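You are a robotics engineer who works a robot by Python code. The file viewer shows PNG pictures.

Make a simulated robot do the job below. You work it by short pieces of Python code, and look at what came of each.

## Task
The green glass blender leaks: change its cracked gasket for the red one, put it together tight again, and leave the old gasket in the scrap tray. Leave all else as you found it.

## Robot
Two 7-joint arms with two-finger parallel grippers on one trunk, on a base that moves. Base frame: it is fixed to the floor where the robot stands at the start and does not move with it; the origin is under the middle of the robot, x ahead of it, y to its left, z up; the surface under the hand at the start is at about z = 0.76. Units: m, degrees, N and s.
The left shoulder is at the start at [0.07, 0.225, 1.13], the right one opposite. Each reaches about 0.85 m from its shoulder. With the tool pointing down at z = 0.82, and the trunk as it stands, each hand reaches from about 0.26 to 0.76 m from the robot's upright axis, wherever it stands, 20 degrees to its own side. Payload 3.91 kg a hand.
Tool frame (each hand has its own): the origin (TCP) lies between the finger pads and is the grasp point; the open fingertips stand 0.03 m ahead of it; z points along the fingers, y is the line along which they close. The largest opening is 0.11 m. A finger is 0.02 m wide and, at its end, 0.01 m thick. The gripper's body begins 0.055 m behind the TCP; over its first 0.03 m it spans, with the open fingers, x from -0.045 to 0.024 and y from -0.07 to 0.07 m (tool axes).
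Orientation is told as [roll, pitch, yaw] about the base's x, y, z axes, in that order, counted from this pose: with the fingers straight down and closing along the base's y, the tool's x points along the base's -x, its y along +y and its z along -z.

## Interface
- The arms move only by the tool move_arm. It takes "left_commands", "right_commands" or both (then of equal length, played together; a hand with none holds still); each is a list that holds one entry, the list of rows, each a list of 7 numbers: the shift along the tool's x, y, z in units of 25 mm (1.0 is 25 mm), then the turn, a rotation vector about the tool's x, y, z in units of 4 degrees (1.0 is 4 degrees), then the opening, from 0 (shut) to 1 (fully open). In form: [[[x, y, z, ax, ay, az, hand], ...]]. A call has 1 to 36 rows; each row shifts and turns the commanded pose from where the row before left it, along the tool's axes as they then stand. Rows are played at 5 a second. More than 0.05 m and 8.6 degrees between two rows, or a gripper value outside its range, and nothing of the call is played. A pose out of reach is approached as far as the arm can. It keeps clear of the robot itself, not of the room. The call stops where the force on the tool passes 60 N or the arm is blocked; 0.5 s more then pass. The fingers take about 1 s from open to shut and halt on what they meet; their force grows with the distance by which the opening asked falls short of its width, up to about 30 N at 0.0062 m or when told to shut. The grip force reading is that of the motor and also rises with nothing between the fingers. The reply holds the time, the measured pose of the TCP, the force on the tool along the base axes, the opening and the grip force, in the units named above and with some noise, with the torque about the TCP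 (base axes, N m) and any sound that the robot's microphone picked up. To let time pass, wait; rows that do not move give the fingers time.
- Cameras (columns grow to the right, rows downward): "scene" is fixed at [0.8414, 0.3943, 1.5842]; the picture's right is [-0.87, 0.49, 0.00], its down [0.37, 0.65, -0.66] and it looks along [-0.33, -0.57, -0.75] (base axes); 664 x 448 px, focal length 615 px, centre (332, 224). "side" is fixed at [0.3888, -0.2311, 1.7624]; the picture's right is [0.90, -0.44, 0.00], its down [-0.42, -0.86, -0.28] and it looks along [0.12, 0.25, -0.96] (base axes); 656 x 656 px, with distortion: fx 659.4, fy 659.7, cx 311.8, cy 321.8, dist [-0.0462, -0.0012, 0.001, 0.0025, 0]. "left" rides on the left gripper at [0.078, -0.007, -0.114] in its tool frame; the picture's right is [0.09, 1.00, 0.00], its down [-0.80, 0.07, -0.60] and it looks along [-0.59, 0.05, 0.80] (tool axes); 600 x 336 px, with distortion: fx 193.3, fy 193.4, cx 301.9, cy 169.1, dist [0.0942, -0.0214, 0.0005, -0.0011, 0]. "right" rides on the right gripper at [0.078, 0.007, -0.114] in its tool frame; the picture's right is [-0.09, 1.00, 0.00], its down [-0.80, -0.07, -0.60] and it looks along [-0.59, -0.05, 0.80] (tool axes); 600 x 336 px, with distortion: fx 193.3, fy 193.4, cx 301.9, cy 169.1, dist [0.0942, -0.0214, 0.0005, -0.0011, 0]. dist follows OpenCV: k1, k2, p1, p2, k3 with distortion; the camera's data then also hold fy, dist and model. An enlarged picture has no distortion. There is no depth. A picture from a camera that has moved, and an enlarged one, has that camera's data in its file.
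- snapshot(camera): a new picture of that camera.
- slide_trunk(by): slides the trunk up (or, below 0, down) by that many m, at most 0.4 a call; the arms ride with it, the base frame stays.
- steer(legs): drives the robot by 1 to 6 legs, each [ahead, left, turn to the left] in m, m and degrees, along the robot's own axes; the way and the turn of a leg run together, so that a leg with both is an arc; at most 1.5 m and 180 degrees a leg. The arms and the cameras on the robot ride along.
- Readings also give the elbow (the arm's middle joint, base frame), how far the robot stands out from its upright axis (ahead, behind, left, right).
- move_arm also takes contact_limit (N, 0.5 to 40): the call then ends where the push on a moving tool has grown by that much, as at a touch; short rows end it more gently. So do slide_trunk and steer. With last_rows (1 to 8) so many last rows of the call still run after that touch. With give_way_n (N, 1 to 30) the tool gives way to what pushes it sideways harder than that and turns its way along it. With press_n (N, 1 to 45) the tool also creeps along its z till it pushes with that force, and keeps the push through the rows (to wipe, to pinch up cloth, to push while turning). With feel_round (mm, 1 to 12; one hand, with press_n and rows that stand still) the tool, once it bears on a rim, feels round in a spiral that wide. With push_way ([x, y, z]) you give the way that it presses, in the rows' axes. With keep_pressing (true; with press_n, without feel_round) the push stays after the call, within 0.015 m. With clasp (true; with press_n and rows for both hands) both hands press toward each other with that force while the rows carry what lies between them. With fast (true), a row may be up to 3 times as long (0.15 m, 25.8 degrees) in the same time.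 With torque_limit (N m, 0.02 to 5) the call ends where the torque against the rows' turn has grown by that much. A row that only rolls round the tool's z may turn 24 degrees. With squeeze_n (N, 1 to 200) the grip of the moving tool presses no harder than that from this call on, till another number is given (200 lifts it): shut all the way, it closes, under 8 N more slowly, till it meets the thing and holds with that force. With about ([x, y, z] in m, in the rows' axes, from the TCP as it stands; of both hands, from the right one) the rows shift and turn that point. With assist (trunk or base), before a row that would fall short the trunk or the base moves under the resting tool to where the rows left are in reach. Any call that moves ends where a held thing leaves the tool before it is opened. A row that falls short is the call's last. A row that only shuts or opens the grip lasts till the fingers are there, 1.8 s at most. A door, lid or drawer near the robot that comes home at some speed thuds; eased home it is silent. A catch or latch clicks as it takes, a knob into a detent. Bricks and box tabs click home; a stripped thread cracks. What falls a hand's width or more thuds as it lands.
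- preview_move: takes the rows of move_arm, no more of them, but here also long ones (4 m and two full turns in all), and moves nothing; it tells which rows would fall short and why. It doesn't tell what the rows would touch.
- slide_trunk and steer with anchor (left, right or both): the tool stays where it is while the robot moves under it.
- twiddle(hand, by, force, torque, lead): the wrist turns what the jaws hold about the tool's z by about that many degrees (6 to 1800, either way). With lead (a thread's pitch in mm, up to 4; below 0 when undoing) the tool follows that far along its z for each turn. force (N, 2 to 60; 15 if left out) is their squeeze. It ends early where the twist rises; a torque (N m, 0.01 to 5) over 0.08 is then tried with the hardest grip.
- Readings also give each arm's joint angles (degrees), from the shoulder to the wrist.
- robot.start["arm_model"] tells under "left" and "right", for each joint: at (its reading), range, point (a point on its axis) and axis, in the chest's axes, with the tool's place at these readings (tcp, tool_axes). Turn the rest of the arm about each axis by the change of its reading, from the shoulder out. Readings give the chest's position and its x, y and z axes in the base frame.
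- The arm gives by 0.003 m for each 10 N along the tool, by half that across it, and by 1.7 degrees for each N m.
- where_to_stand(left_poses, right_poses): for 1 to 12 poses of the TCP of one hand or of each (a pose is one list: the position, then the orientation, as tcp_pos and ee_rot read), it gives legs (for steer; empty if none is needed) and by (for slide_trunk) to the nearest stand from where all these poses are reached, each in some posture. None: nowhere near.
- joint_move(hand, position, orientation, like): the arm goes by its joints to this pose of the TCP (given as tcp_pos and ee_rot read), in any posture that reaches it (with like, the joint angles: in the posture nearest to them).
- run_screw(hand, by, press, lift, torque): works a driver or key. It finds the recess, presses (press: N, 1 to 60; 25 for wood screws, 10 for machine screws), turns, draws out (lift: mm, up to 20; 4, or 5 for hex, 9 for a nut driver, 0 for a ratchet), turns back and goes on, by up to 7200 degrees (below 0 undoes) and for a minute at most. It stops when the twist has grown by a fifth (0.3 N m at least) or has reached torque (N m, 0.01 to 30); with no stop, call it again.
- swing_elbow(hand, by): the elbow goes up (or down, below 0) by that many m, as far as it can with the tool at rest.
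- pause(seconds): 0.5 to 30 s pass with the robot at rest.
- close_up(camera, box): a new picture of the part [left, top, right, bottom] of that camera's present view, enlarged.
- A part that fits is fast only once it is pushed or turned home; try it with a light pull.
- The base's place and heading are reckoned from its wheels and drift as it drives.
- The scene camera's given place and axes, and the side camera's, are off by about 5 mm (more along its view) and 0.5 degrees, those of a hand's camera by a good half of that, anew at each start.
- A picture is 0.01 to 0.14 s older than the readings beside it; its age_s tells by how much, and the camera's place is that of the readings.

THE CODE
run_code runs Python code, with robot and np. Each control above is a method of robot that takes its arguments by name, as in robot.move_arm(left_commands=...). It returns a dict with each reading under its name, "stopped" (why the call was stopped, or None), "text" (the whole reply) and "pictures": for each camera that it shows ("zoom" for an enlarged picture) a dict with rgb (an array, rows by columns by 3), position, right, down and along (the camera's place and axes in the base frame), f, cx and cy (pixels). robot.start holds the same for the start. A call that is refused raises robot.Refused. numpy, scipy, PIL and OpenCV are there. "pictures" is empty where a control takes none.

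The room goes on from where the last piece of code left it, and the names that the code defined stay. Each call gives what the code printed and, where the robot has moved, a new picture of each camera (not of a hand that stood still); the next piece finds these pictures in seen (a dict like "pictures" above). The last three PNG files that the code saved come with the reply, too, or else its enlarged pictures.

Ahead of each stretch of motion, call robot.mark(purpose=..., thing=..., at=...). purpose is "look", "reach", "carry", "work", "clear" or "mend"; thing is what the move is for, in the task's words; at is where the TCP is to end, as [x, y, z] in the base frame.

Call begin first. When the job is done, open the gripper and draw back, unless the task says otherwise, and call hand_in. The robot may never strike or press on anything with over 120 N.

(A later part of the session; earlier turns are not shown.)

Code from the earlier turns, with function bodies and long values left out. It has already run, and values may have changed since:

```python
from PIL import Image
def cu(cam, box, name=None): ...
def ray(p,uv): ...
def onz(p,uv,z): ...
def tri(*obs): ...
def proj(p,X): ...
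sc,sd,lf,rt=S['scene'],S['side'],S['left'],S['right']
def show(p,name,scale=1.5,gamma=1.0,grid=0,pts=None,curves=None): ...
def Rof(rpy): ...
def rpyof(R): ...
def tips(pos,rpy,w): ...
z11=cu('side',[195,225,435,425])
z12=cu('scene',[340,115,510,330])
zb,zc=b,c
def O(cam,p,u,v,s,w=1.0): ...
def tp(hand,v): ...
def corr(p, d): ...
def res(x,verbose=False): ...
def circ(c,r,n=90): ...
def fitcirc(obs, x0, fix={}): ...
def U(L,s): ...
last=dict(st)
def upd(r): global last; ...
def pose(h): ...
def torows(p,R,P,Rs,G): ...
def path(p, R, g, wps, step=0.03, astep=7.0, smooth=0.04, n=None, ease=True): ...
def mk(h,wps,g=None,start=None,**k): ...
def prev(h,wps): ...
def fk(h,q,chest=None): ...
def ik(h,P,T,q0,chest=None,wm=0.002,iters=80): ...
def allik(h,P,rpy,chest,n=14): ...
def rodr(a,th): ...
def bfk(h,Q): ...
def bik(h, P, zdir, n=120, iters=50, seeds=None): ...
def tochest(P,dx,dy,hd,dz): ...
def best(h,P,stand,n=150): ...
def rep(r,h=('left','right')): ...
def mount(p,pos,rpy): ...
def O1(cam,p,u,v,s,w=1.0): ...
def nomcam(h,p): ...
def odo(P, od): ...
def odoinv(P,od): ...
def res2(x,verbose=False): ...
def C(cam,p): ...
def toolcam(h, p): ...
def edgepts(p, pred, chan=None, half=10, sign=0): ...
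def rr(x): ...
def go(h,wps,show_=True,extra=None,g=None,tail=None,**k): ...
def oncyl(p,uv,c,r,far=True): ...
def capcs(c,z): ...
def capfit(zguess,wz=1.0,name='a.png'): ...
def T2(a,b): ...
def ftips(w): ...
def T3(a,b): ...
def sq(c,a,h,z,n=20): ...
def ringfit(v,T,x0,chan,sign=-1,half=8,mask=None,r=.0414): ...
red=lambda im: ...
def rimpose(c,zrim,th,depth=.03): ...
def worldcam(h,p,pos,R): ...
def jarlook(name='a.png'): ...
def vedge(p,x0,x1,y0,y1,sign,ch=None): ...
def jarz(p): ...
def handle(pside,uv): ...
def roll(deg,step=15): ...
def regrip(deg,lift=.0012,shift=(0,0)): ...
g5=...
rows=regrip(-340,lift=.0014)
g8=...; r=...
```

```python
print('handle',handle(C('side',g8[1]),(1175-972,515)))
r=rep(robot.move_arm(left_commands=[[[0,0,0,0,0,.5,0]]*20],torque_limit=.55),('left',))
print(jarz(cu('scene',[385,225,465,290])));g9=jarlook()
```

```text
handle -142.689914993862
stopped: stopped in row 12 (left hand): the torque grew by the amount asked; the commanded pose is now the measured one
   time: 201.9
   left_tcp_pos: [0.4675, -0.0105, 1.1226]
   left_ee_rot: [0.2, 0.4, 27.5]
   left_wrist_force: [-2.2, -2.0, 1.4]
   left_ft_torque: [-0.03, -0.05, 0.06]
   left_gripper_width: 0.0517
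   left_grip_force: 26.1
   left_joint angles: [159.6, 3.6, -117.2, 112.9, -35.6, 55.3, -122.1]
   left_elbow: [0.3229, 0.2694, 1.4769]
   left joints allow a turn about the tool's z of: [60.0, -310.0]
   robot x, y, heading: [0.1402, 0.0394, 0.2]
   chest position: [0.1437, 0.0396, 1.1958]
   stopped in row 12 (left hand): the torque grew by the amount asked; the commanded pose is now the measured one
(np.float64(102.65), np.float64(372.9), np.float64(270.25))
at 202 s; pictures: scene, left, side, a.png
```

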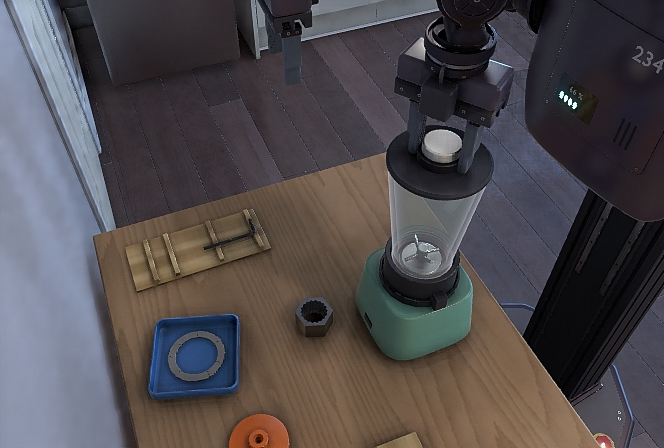

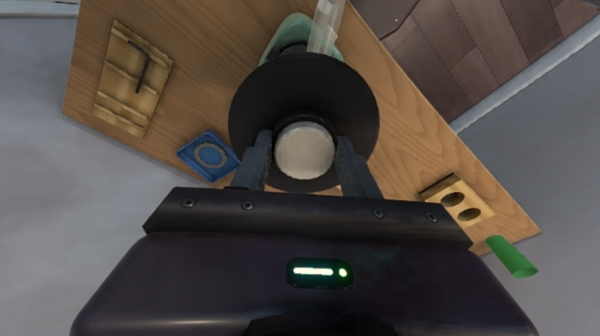

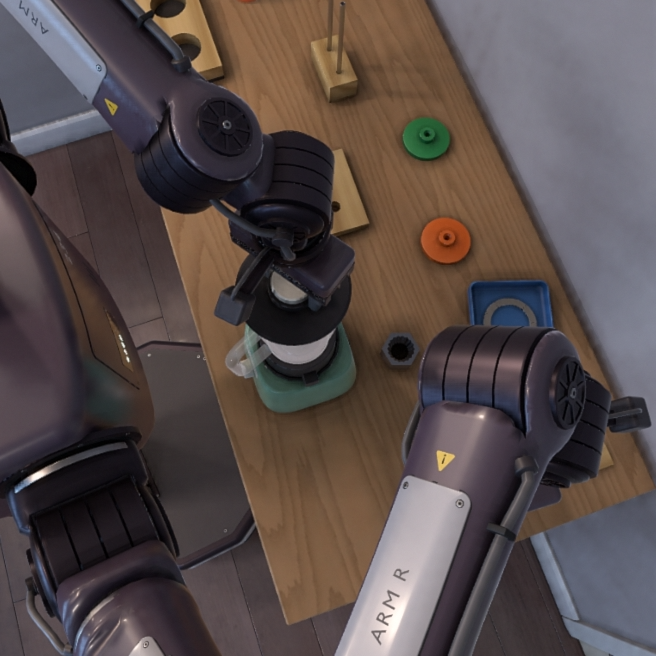

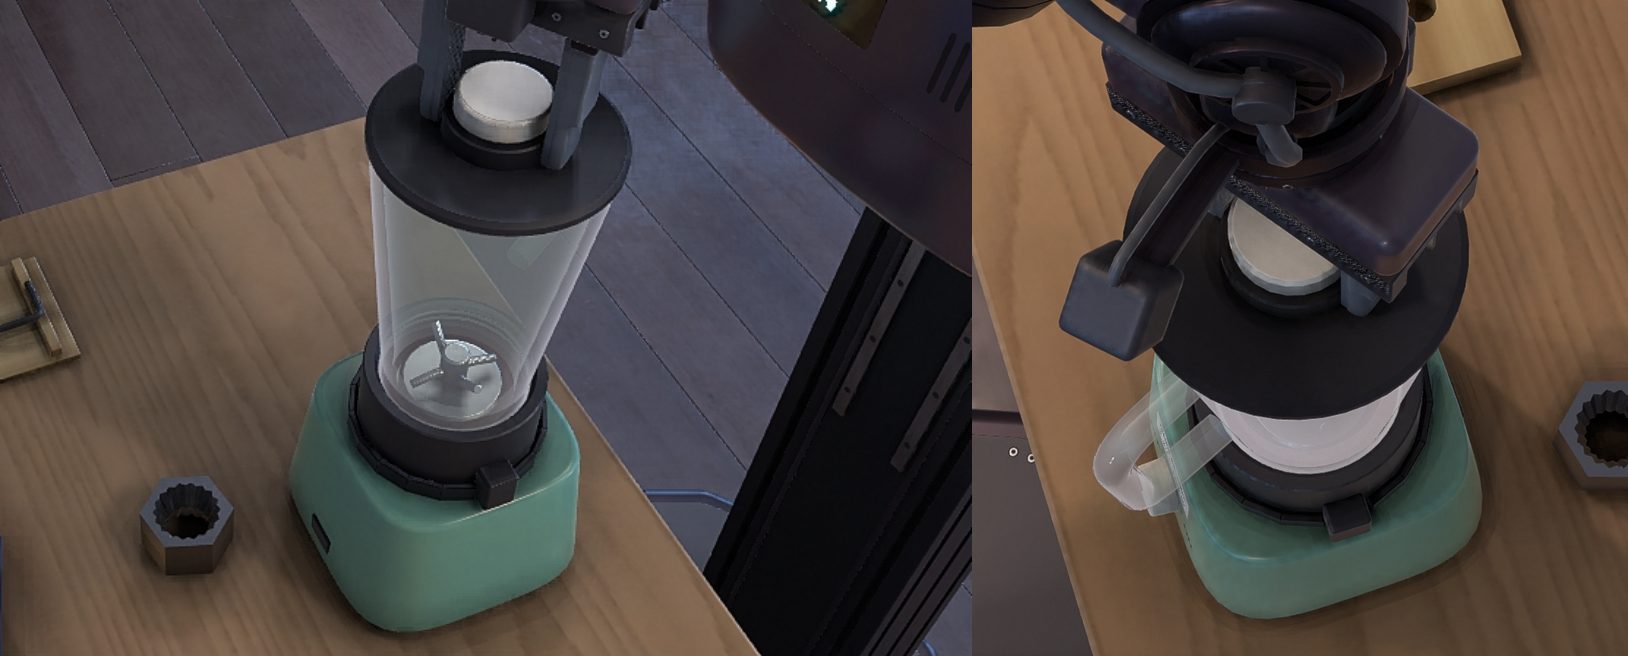

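```python
r=rep(robot.move_arm(left_commands=[[[0,0,0,0,0,.25,0]]*7],torque_limit=1.0),('left',))
g10=jarlook();g11=cu('scene',[385,225,465,290]);print(jarz(g11));show(g11,'b.png',2,.6)
```

```text
stopped: None
   time: 204.4
   left_tcp_pos: [0.4673, -0.0107, 1.1225]
   left_ee_rot: [0.2, 0.3, 22.5]
   left_wrist_force: [0.2, -1.5, 1.0]
   left_ft_torque: [-0.05, 0.04, 0.96]
   left_gripper_width: 0.0516
   left_grip_force: 26.8
   left_joint angles: [156.5, 4.7, -113.9, 112.4, -42.1, 54.2, -130.1]
   left_elbow: [0.3356, 0.2756, 1.4671]
   left joints allow a turn about the tool's z of: [50.0, -320.0]
   robot x, y, heading: [0.1402, 0.0394, 0.2]
   chest position: [0.1445, 0.0385, 1.1935]
(np.float64(102.98), np.float64(372.91), np.float64(269.93))
at 204 s; pictures: scene, left, side, a.png, b.png
```

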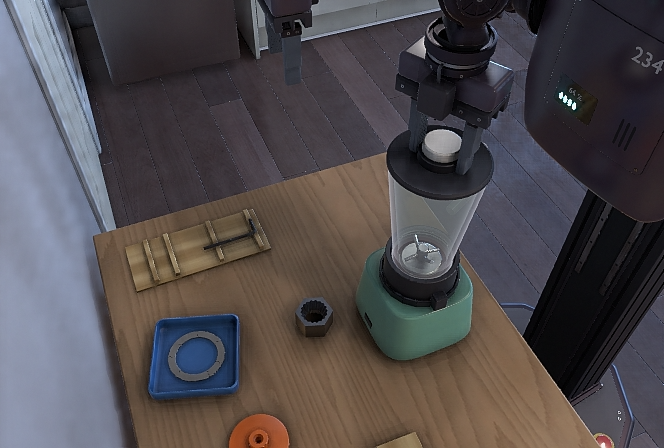

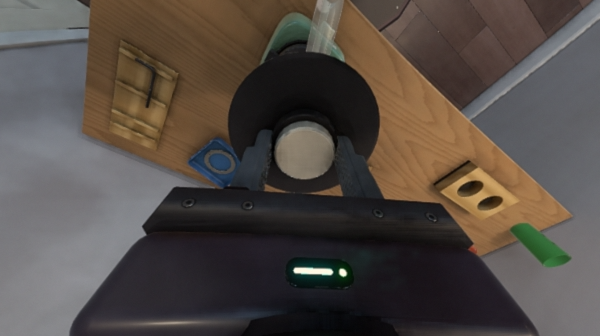

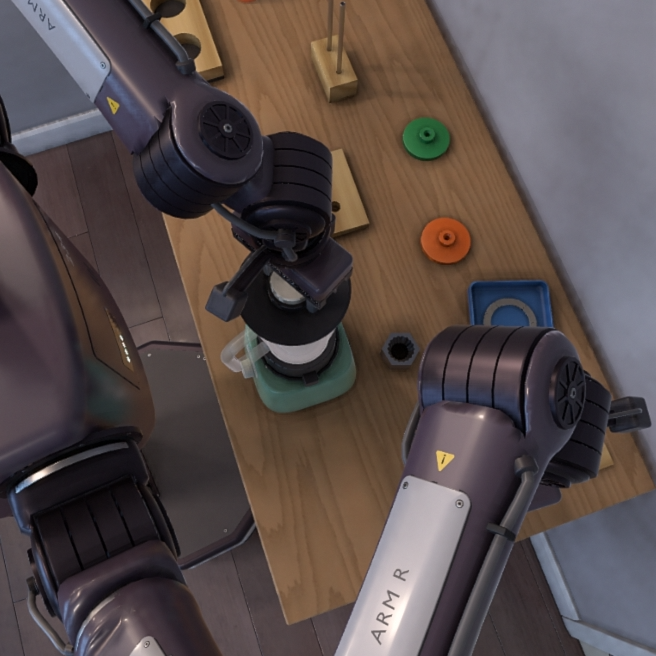

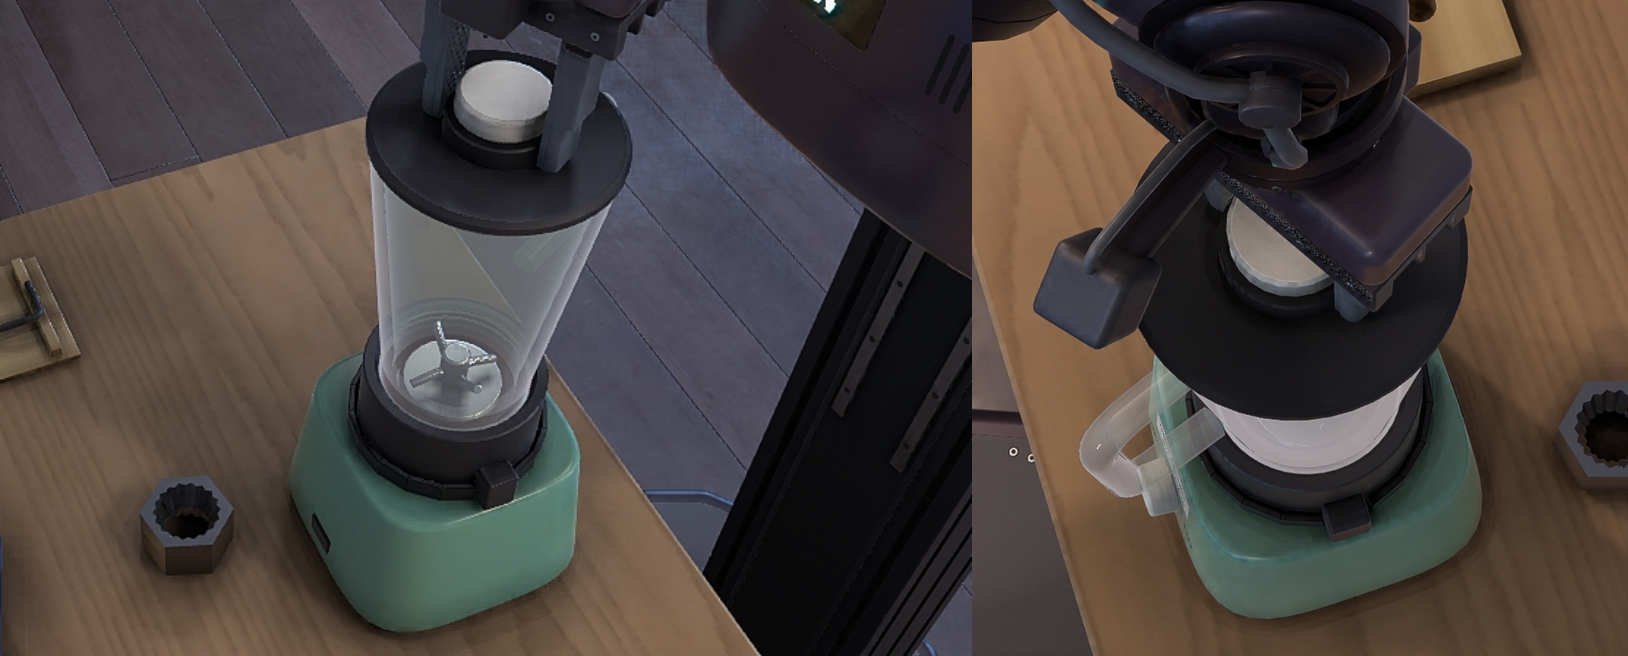

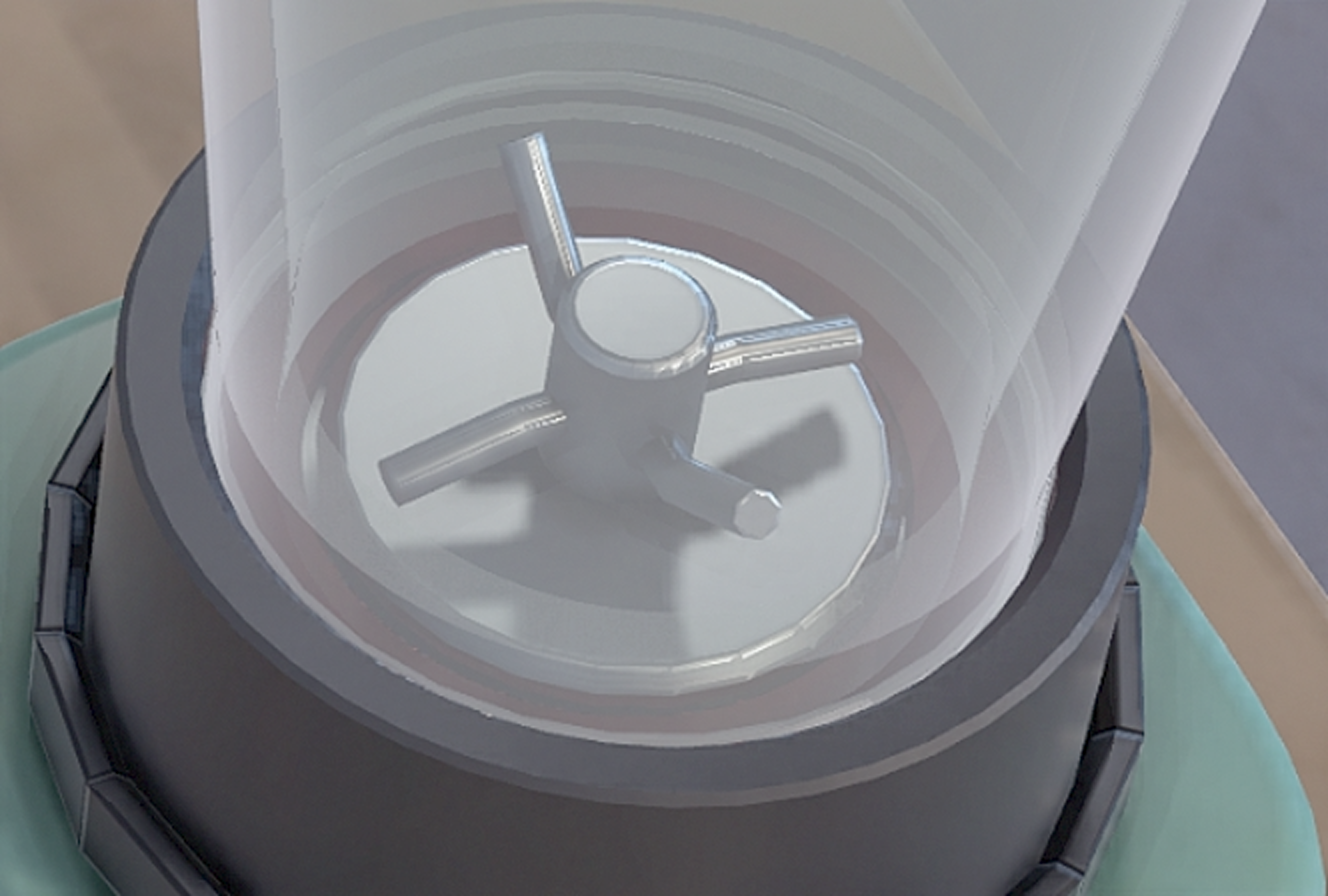

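```python
robot.mark(purpose='clear',thing='blender',at=[.53,.17,1.2])
pl,Rl=pose('left')
r=upd(robot.move_arm(left_commands=[[[0,0,0,0,0,-.4,0],[0,0,0,0,0,0,.7]]]));print(r['stopped'],last['left_gripper_width'],last['left_wrist_force'])
pl,Rl=pose('left')
Pl,Rl_,Gl=path(pl,Rl,.7,[(pl+[0,0,.07],None,.85),([.53,.17,1.2],[0,0,40],1)],step=.025,smooth=.015)
rowsL=torows(pl,Rl,Pl,Rl_,Gl);rowsR=[[0,0,0,0,0,0,float(g)] for g in np.linspace(.65,1,len(rowsL))]
t=robot.preview_move(left_commands=[rowsL],right_commands=[rowsR])['text'];print(t)
if t.startswith('every'):
    r=rep(robot.move_arm(left_commands=[rowsL],right_commands=[rowsR]))
    Image.fromarray(np.hstack([sc['rgb'],r['pictures']['scene']['rgb']])).save('a.png')
    Image.fromarray(np.hstack([sd['rgb'],r['pictures']['side']['rgb']])).save('b.png')
    z13=cu('scene',[340,115,510,330]);Image.fromarray(np.hstack([z12['rgb'],z13['rgb']])).save('c.png')
```

```text
None 0.0766 [0.6, 0.4, -0.3]
every row is in reach
stopped: None
   time: 208.5
   left_tcp_pos: [0.5311, 0.1693, 1.2003]
   left_ee_rot: [0.0, 0.2, 39.8]
   left_wrist_force: [-0.4, -0.1, 0.0]
   left_ft_torque: [0.0, 0.01, 0.0]
   left_gripper_width: 0.1087
   left_grip_force: 0.0
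   left_joint angles: [164.0, 25.3, -128.1, 110.9, -69.9, 60.0, -157.0]
   left_elbow: [0.2978, 0.3798, 1.4596]
   right_tcp_pos: [0.5473, -0.2487, 1.1357]
   right_ee_rot: [0.3, -0.4, 169.8]
   right_wrist_force: [0.3, -0.5, -0.5]
   right_ft_torque: [0.0, 0.01, -0.03]
   right_gripper_width: 0.11
   right_grip_force: 0.1
   right_joint angles: [162.6, 47.5, -142.2, 113.9, -84.2, 41.9, -32.9]
   right_elbow: [0.2906, -0.397, 1.3922]
   left joints allow a turn about the tool's z of: [20.0, -330.0]
   right joints allow a turn about the tool's z of: [200.0, -140.0]
   robot x, y, heading: [0.1402, 0.0394, 0.2]
   chest position: [0.143, 0.0408, 1.1945]
Traceback (most recent call last):
  File "code83", line 11, in <module>
    Image.fromarray(np.hstack([sc['rgb'],r['pictures']['scene']['rgb']])).save('a.png')
                                         ~~~~~~~~~~~~~^^^^^^^^^
KeyError: 'scene'
at 208 s; pictures: scene, right, left, side
```

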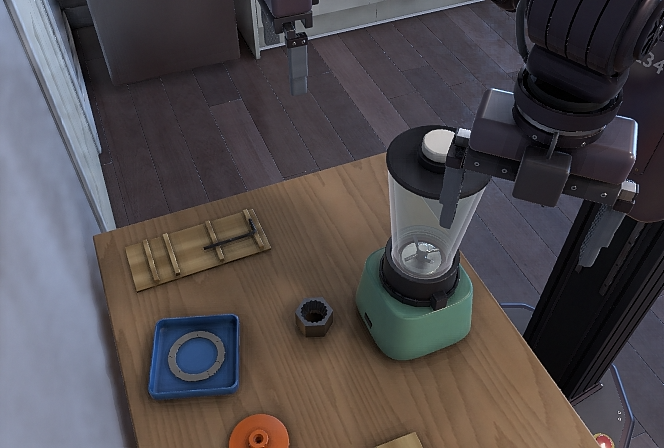

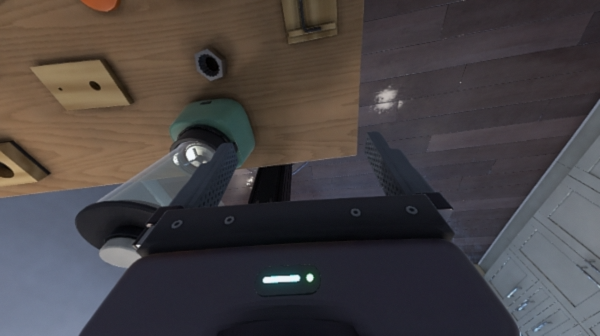

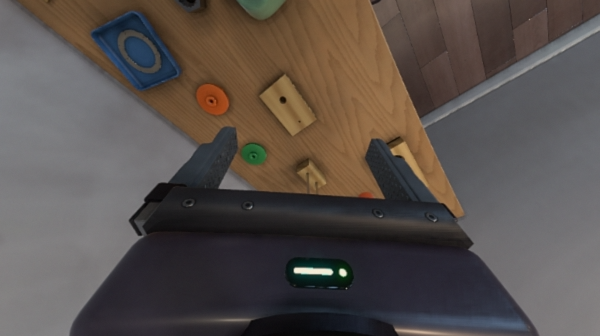

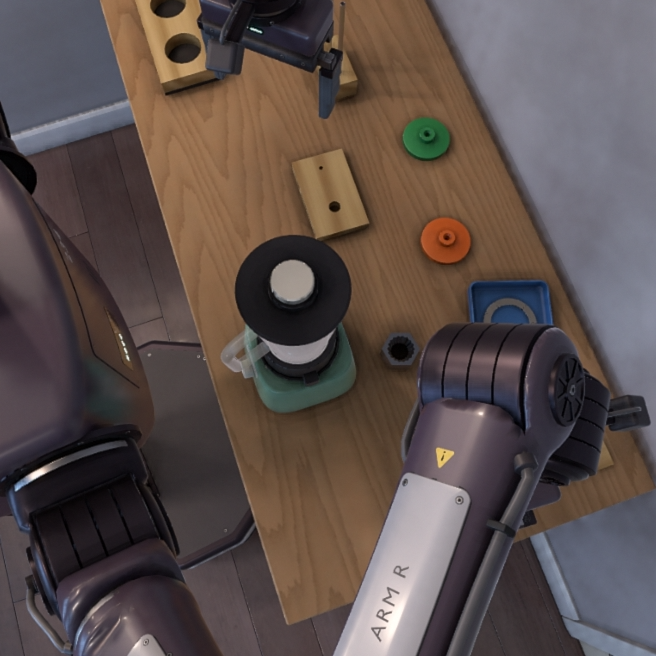

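```python
z13=cu('scene',[340,115,510,330]);z14=cu('side',[195,225,435,425])
Image.fromarray(np.hstack([z12['rgb'],z13['rgb']])).save('a.png')
Image.fromarray(np.hstack([z11['rgb'],z14['rgb']])).save('b.png')
Image.fromarray(np.hstack([sc['rgb'],seen['scene']['rgb']])).save('c.png')
print('jar height now/start',jarz(cu('scene',[385,225,465,290])),jarz(zc))
print('handle now',handle(C('side',seen['side']),(229,356))%360,' start',handle(C('side',sd),(214,329))%360)
```

```text
jar height now/start (np.float64(103.0), np.float64(372.88), np.float64(269.88)) (np.float64(101.83), np.float64(371.92), np.float64(270.08))
handle now 196.00366369607494  start 174.55666712403294
at 208 s; pictures: a.png, b.png, c.png
```

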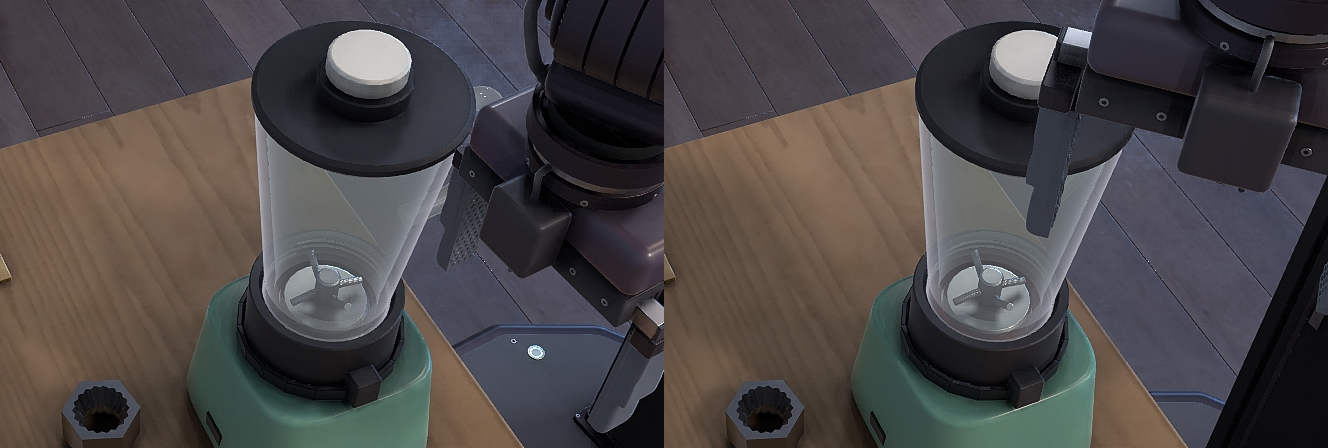

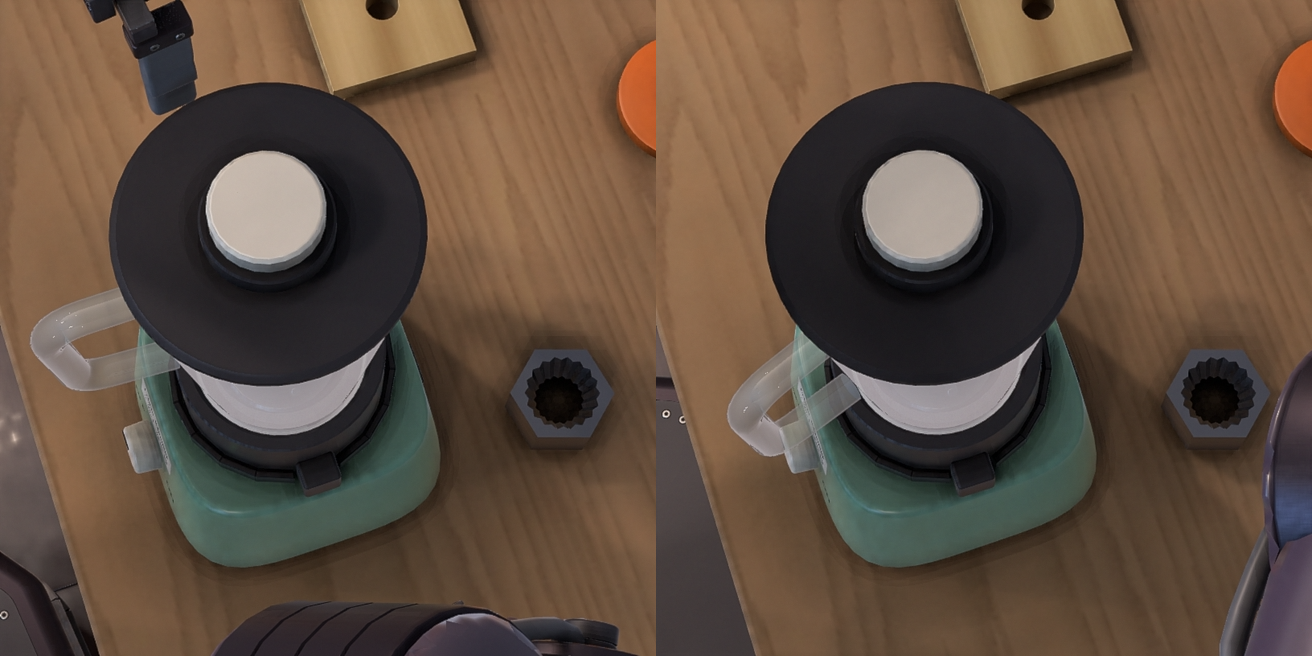

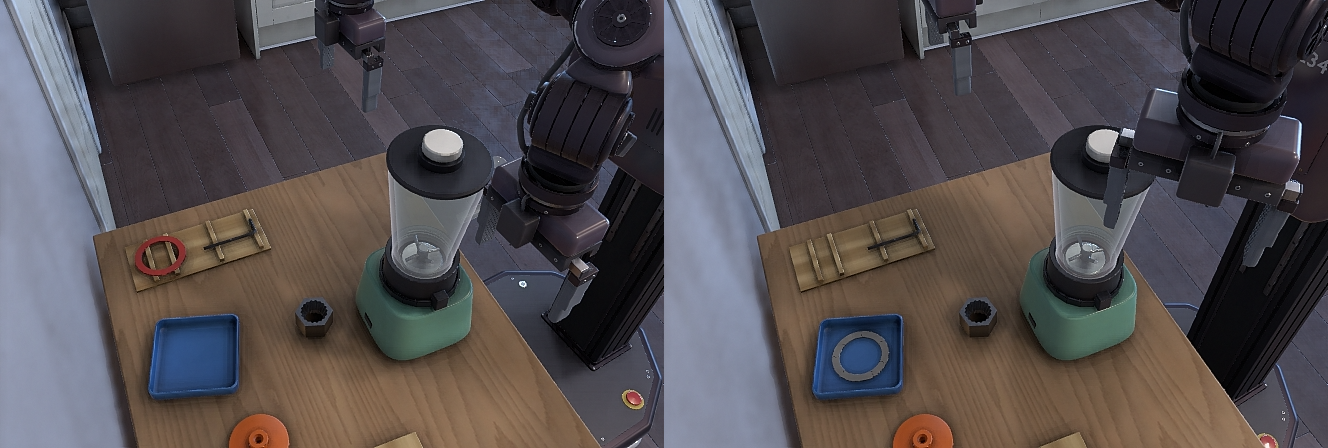

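Request:
hand_in()

```text
Handed in.
```

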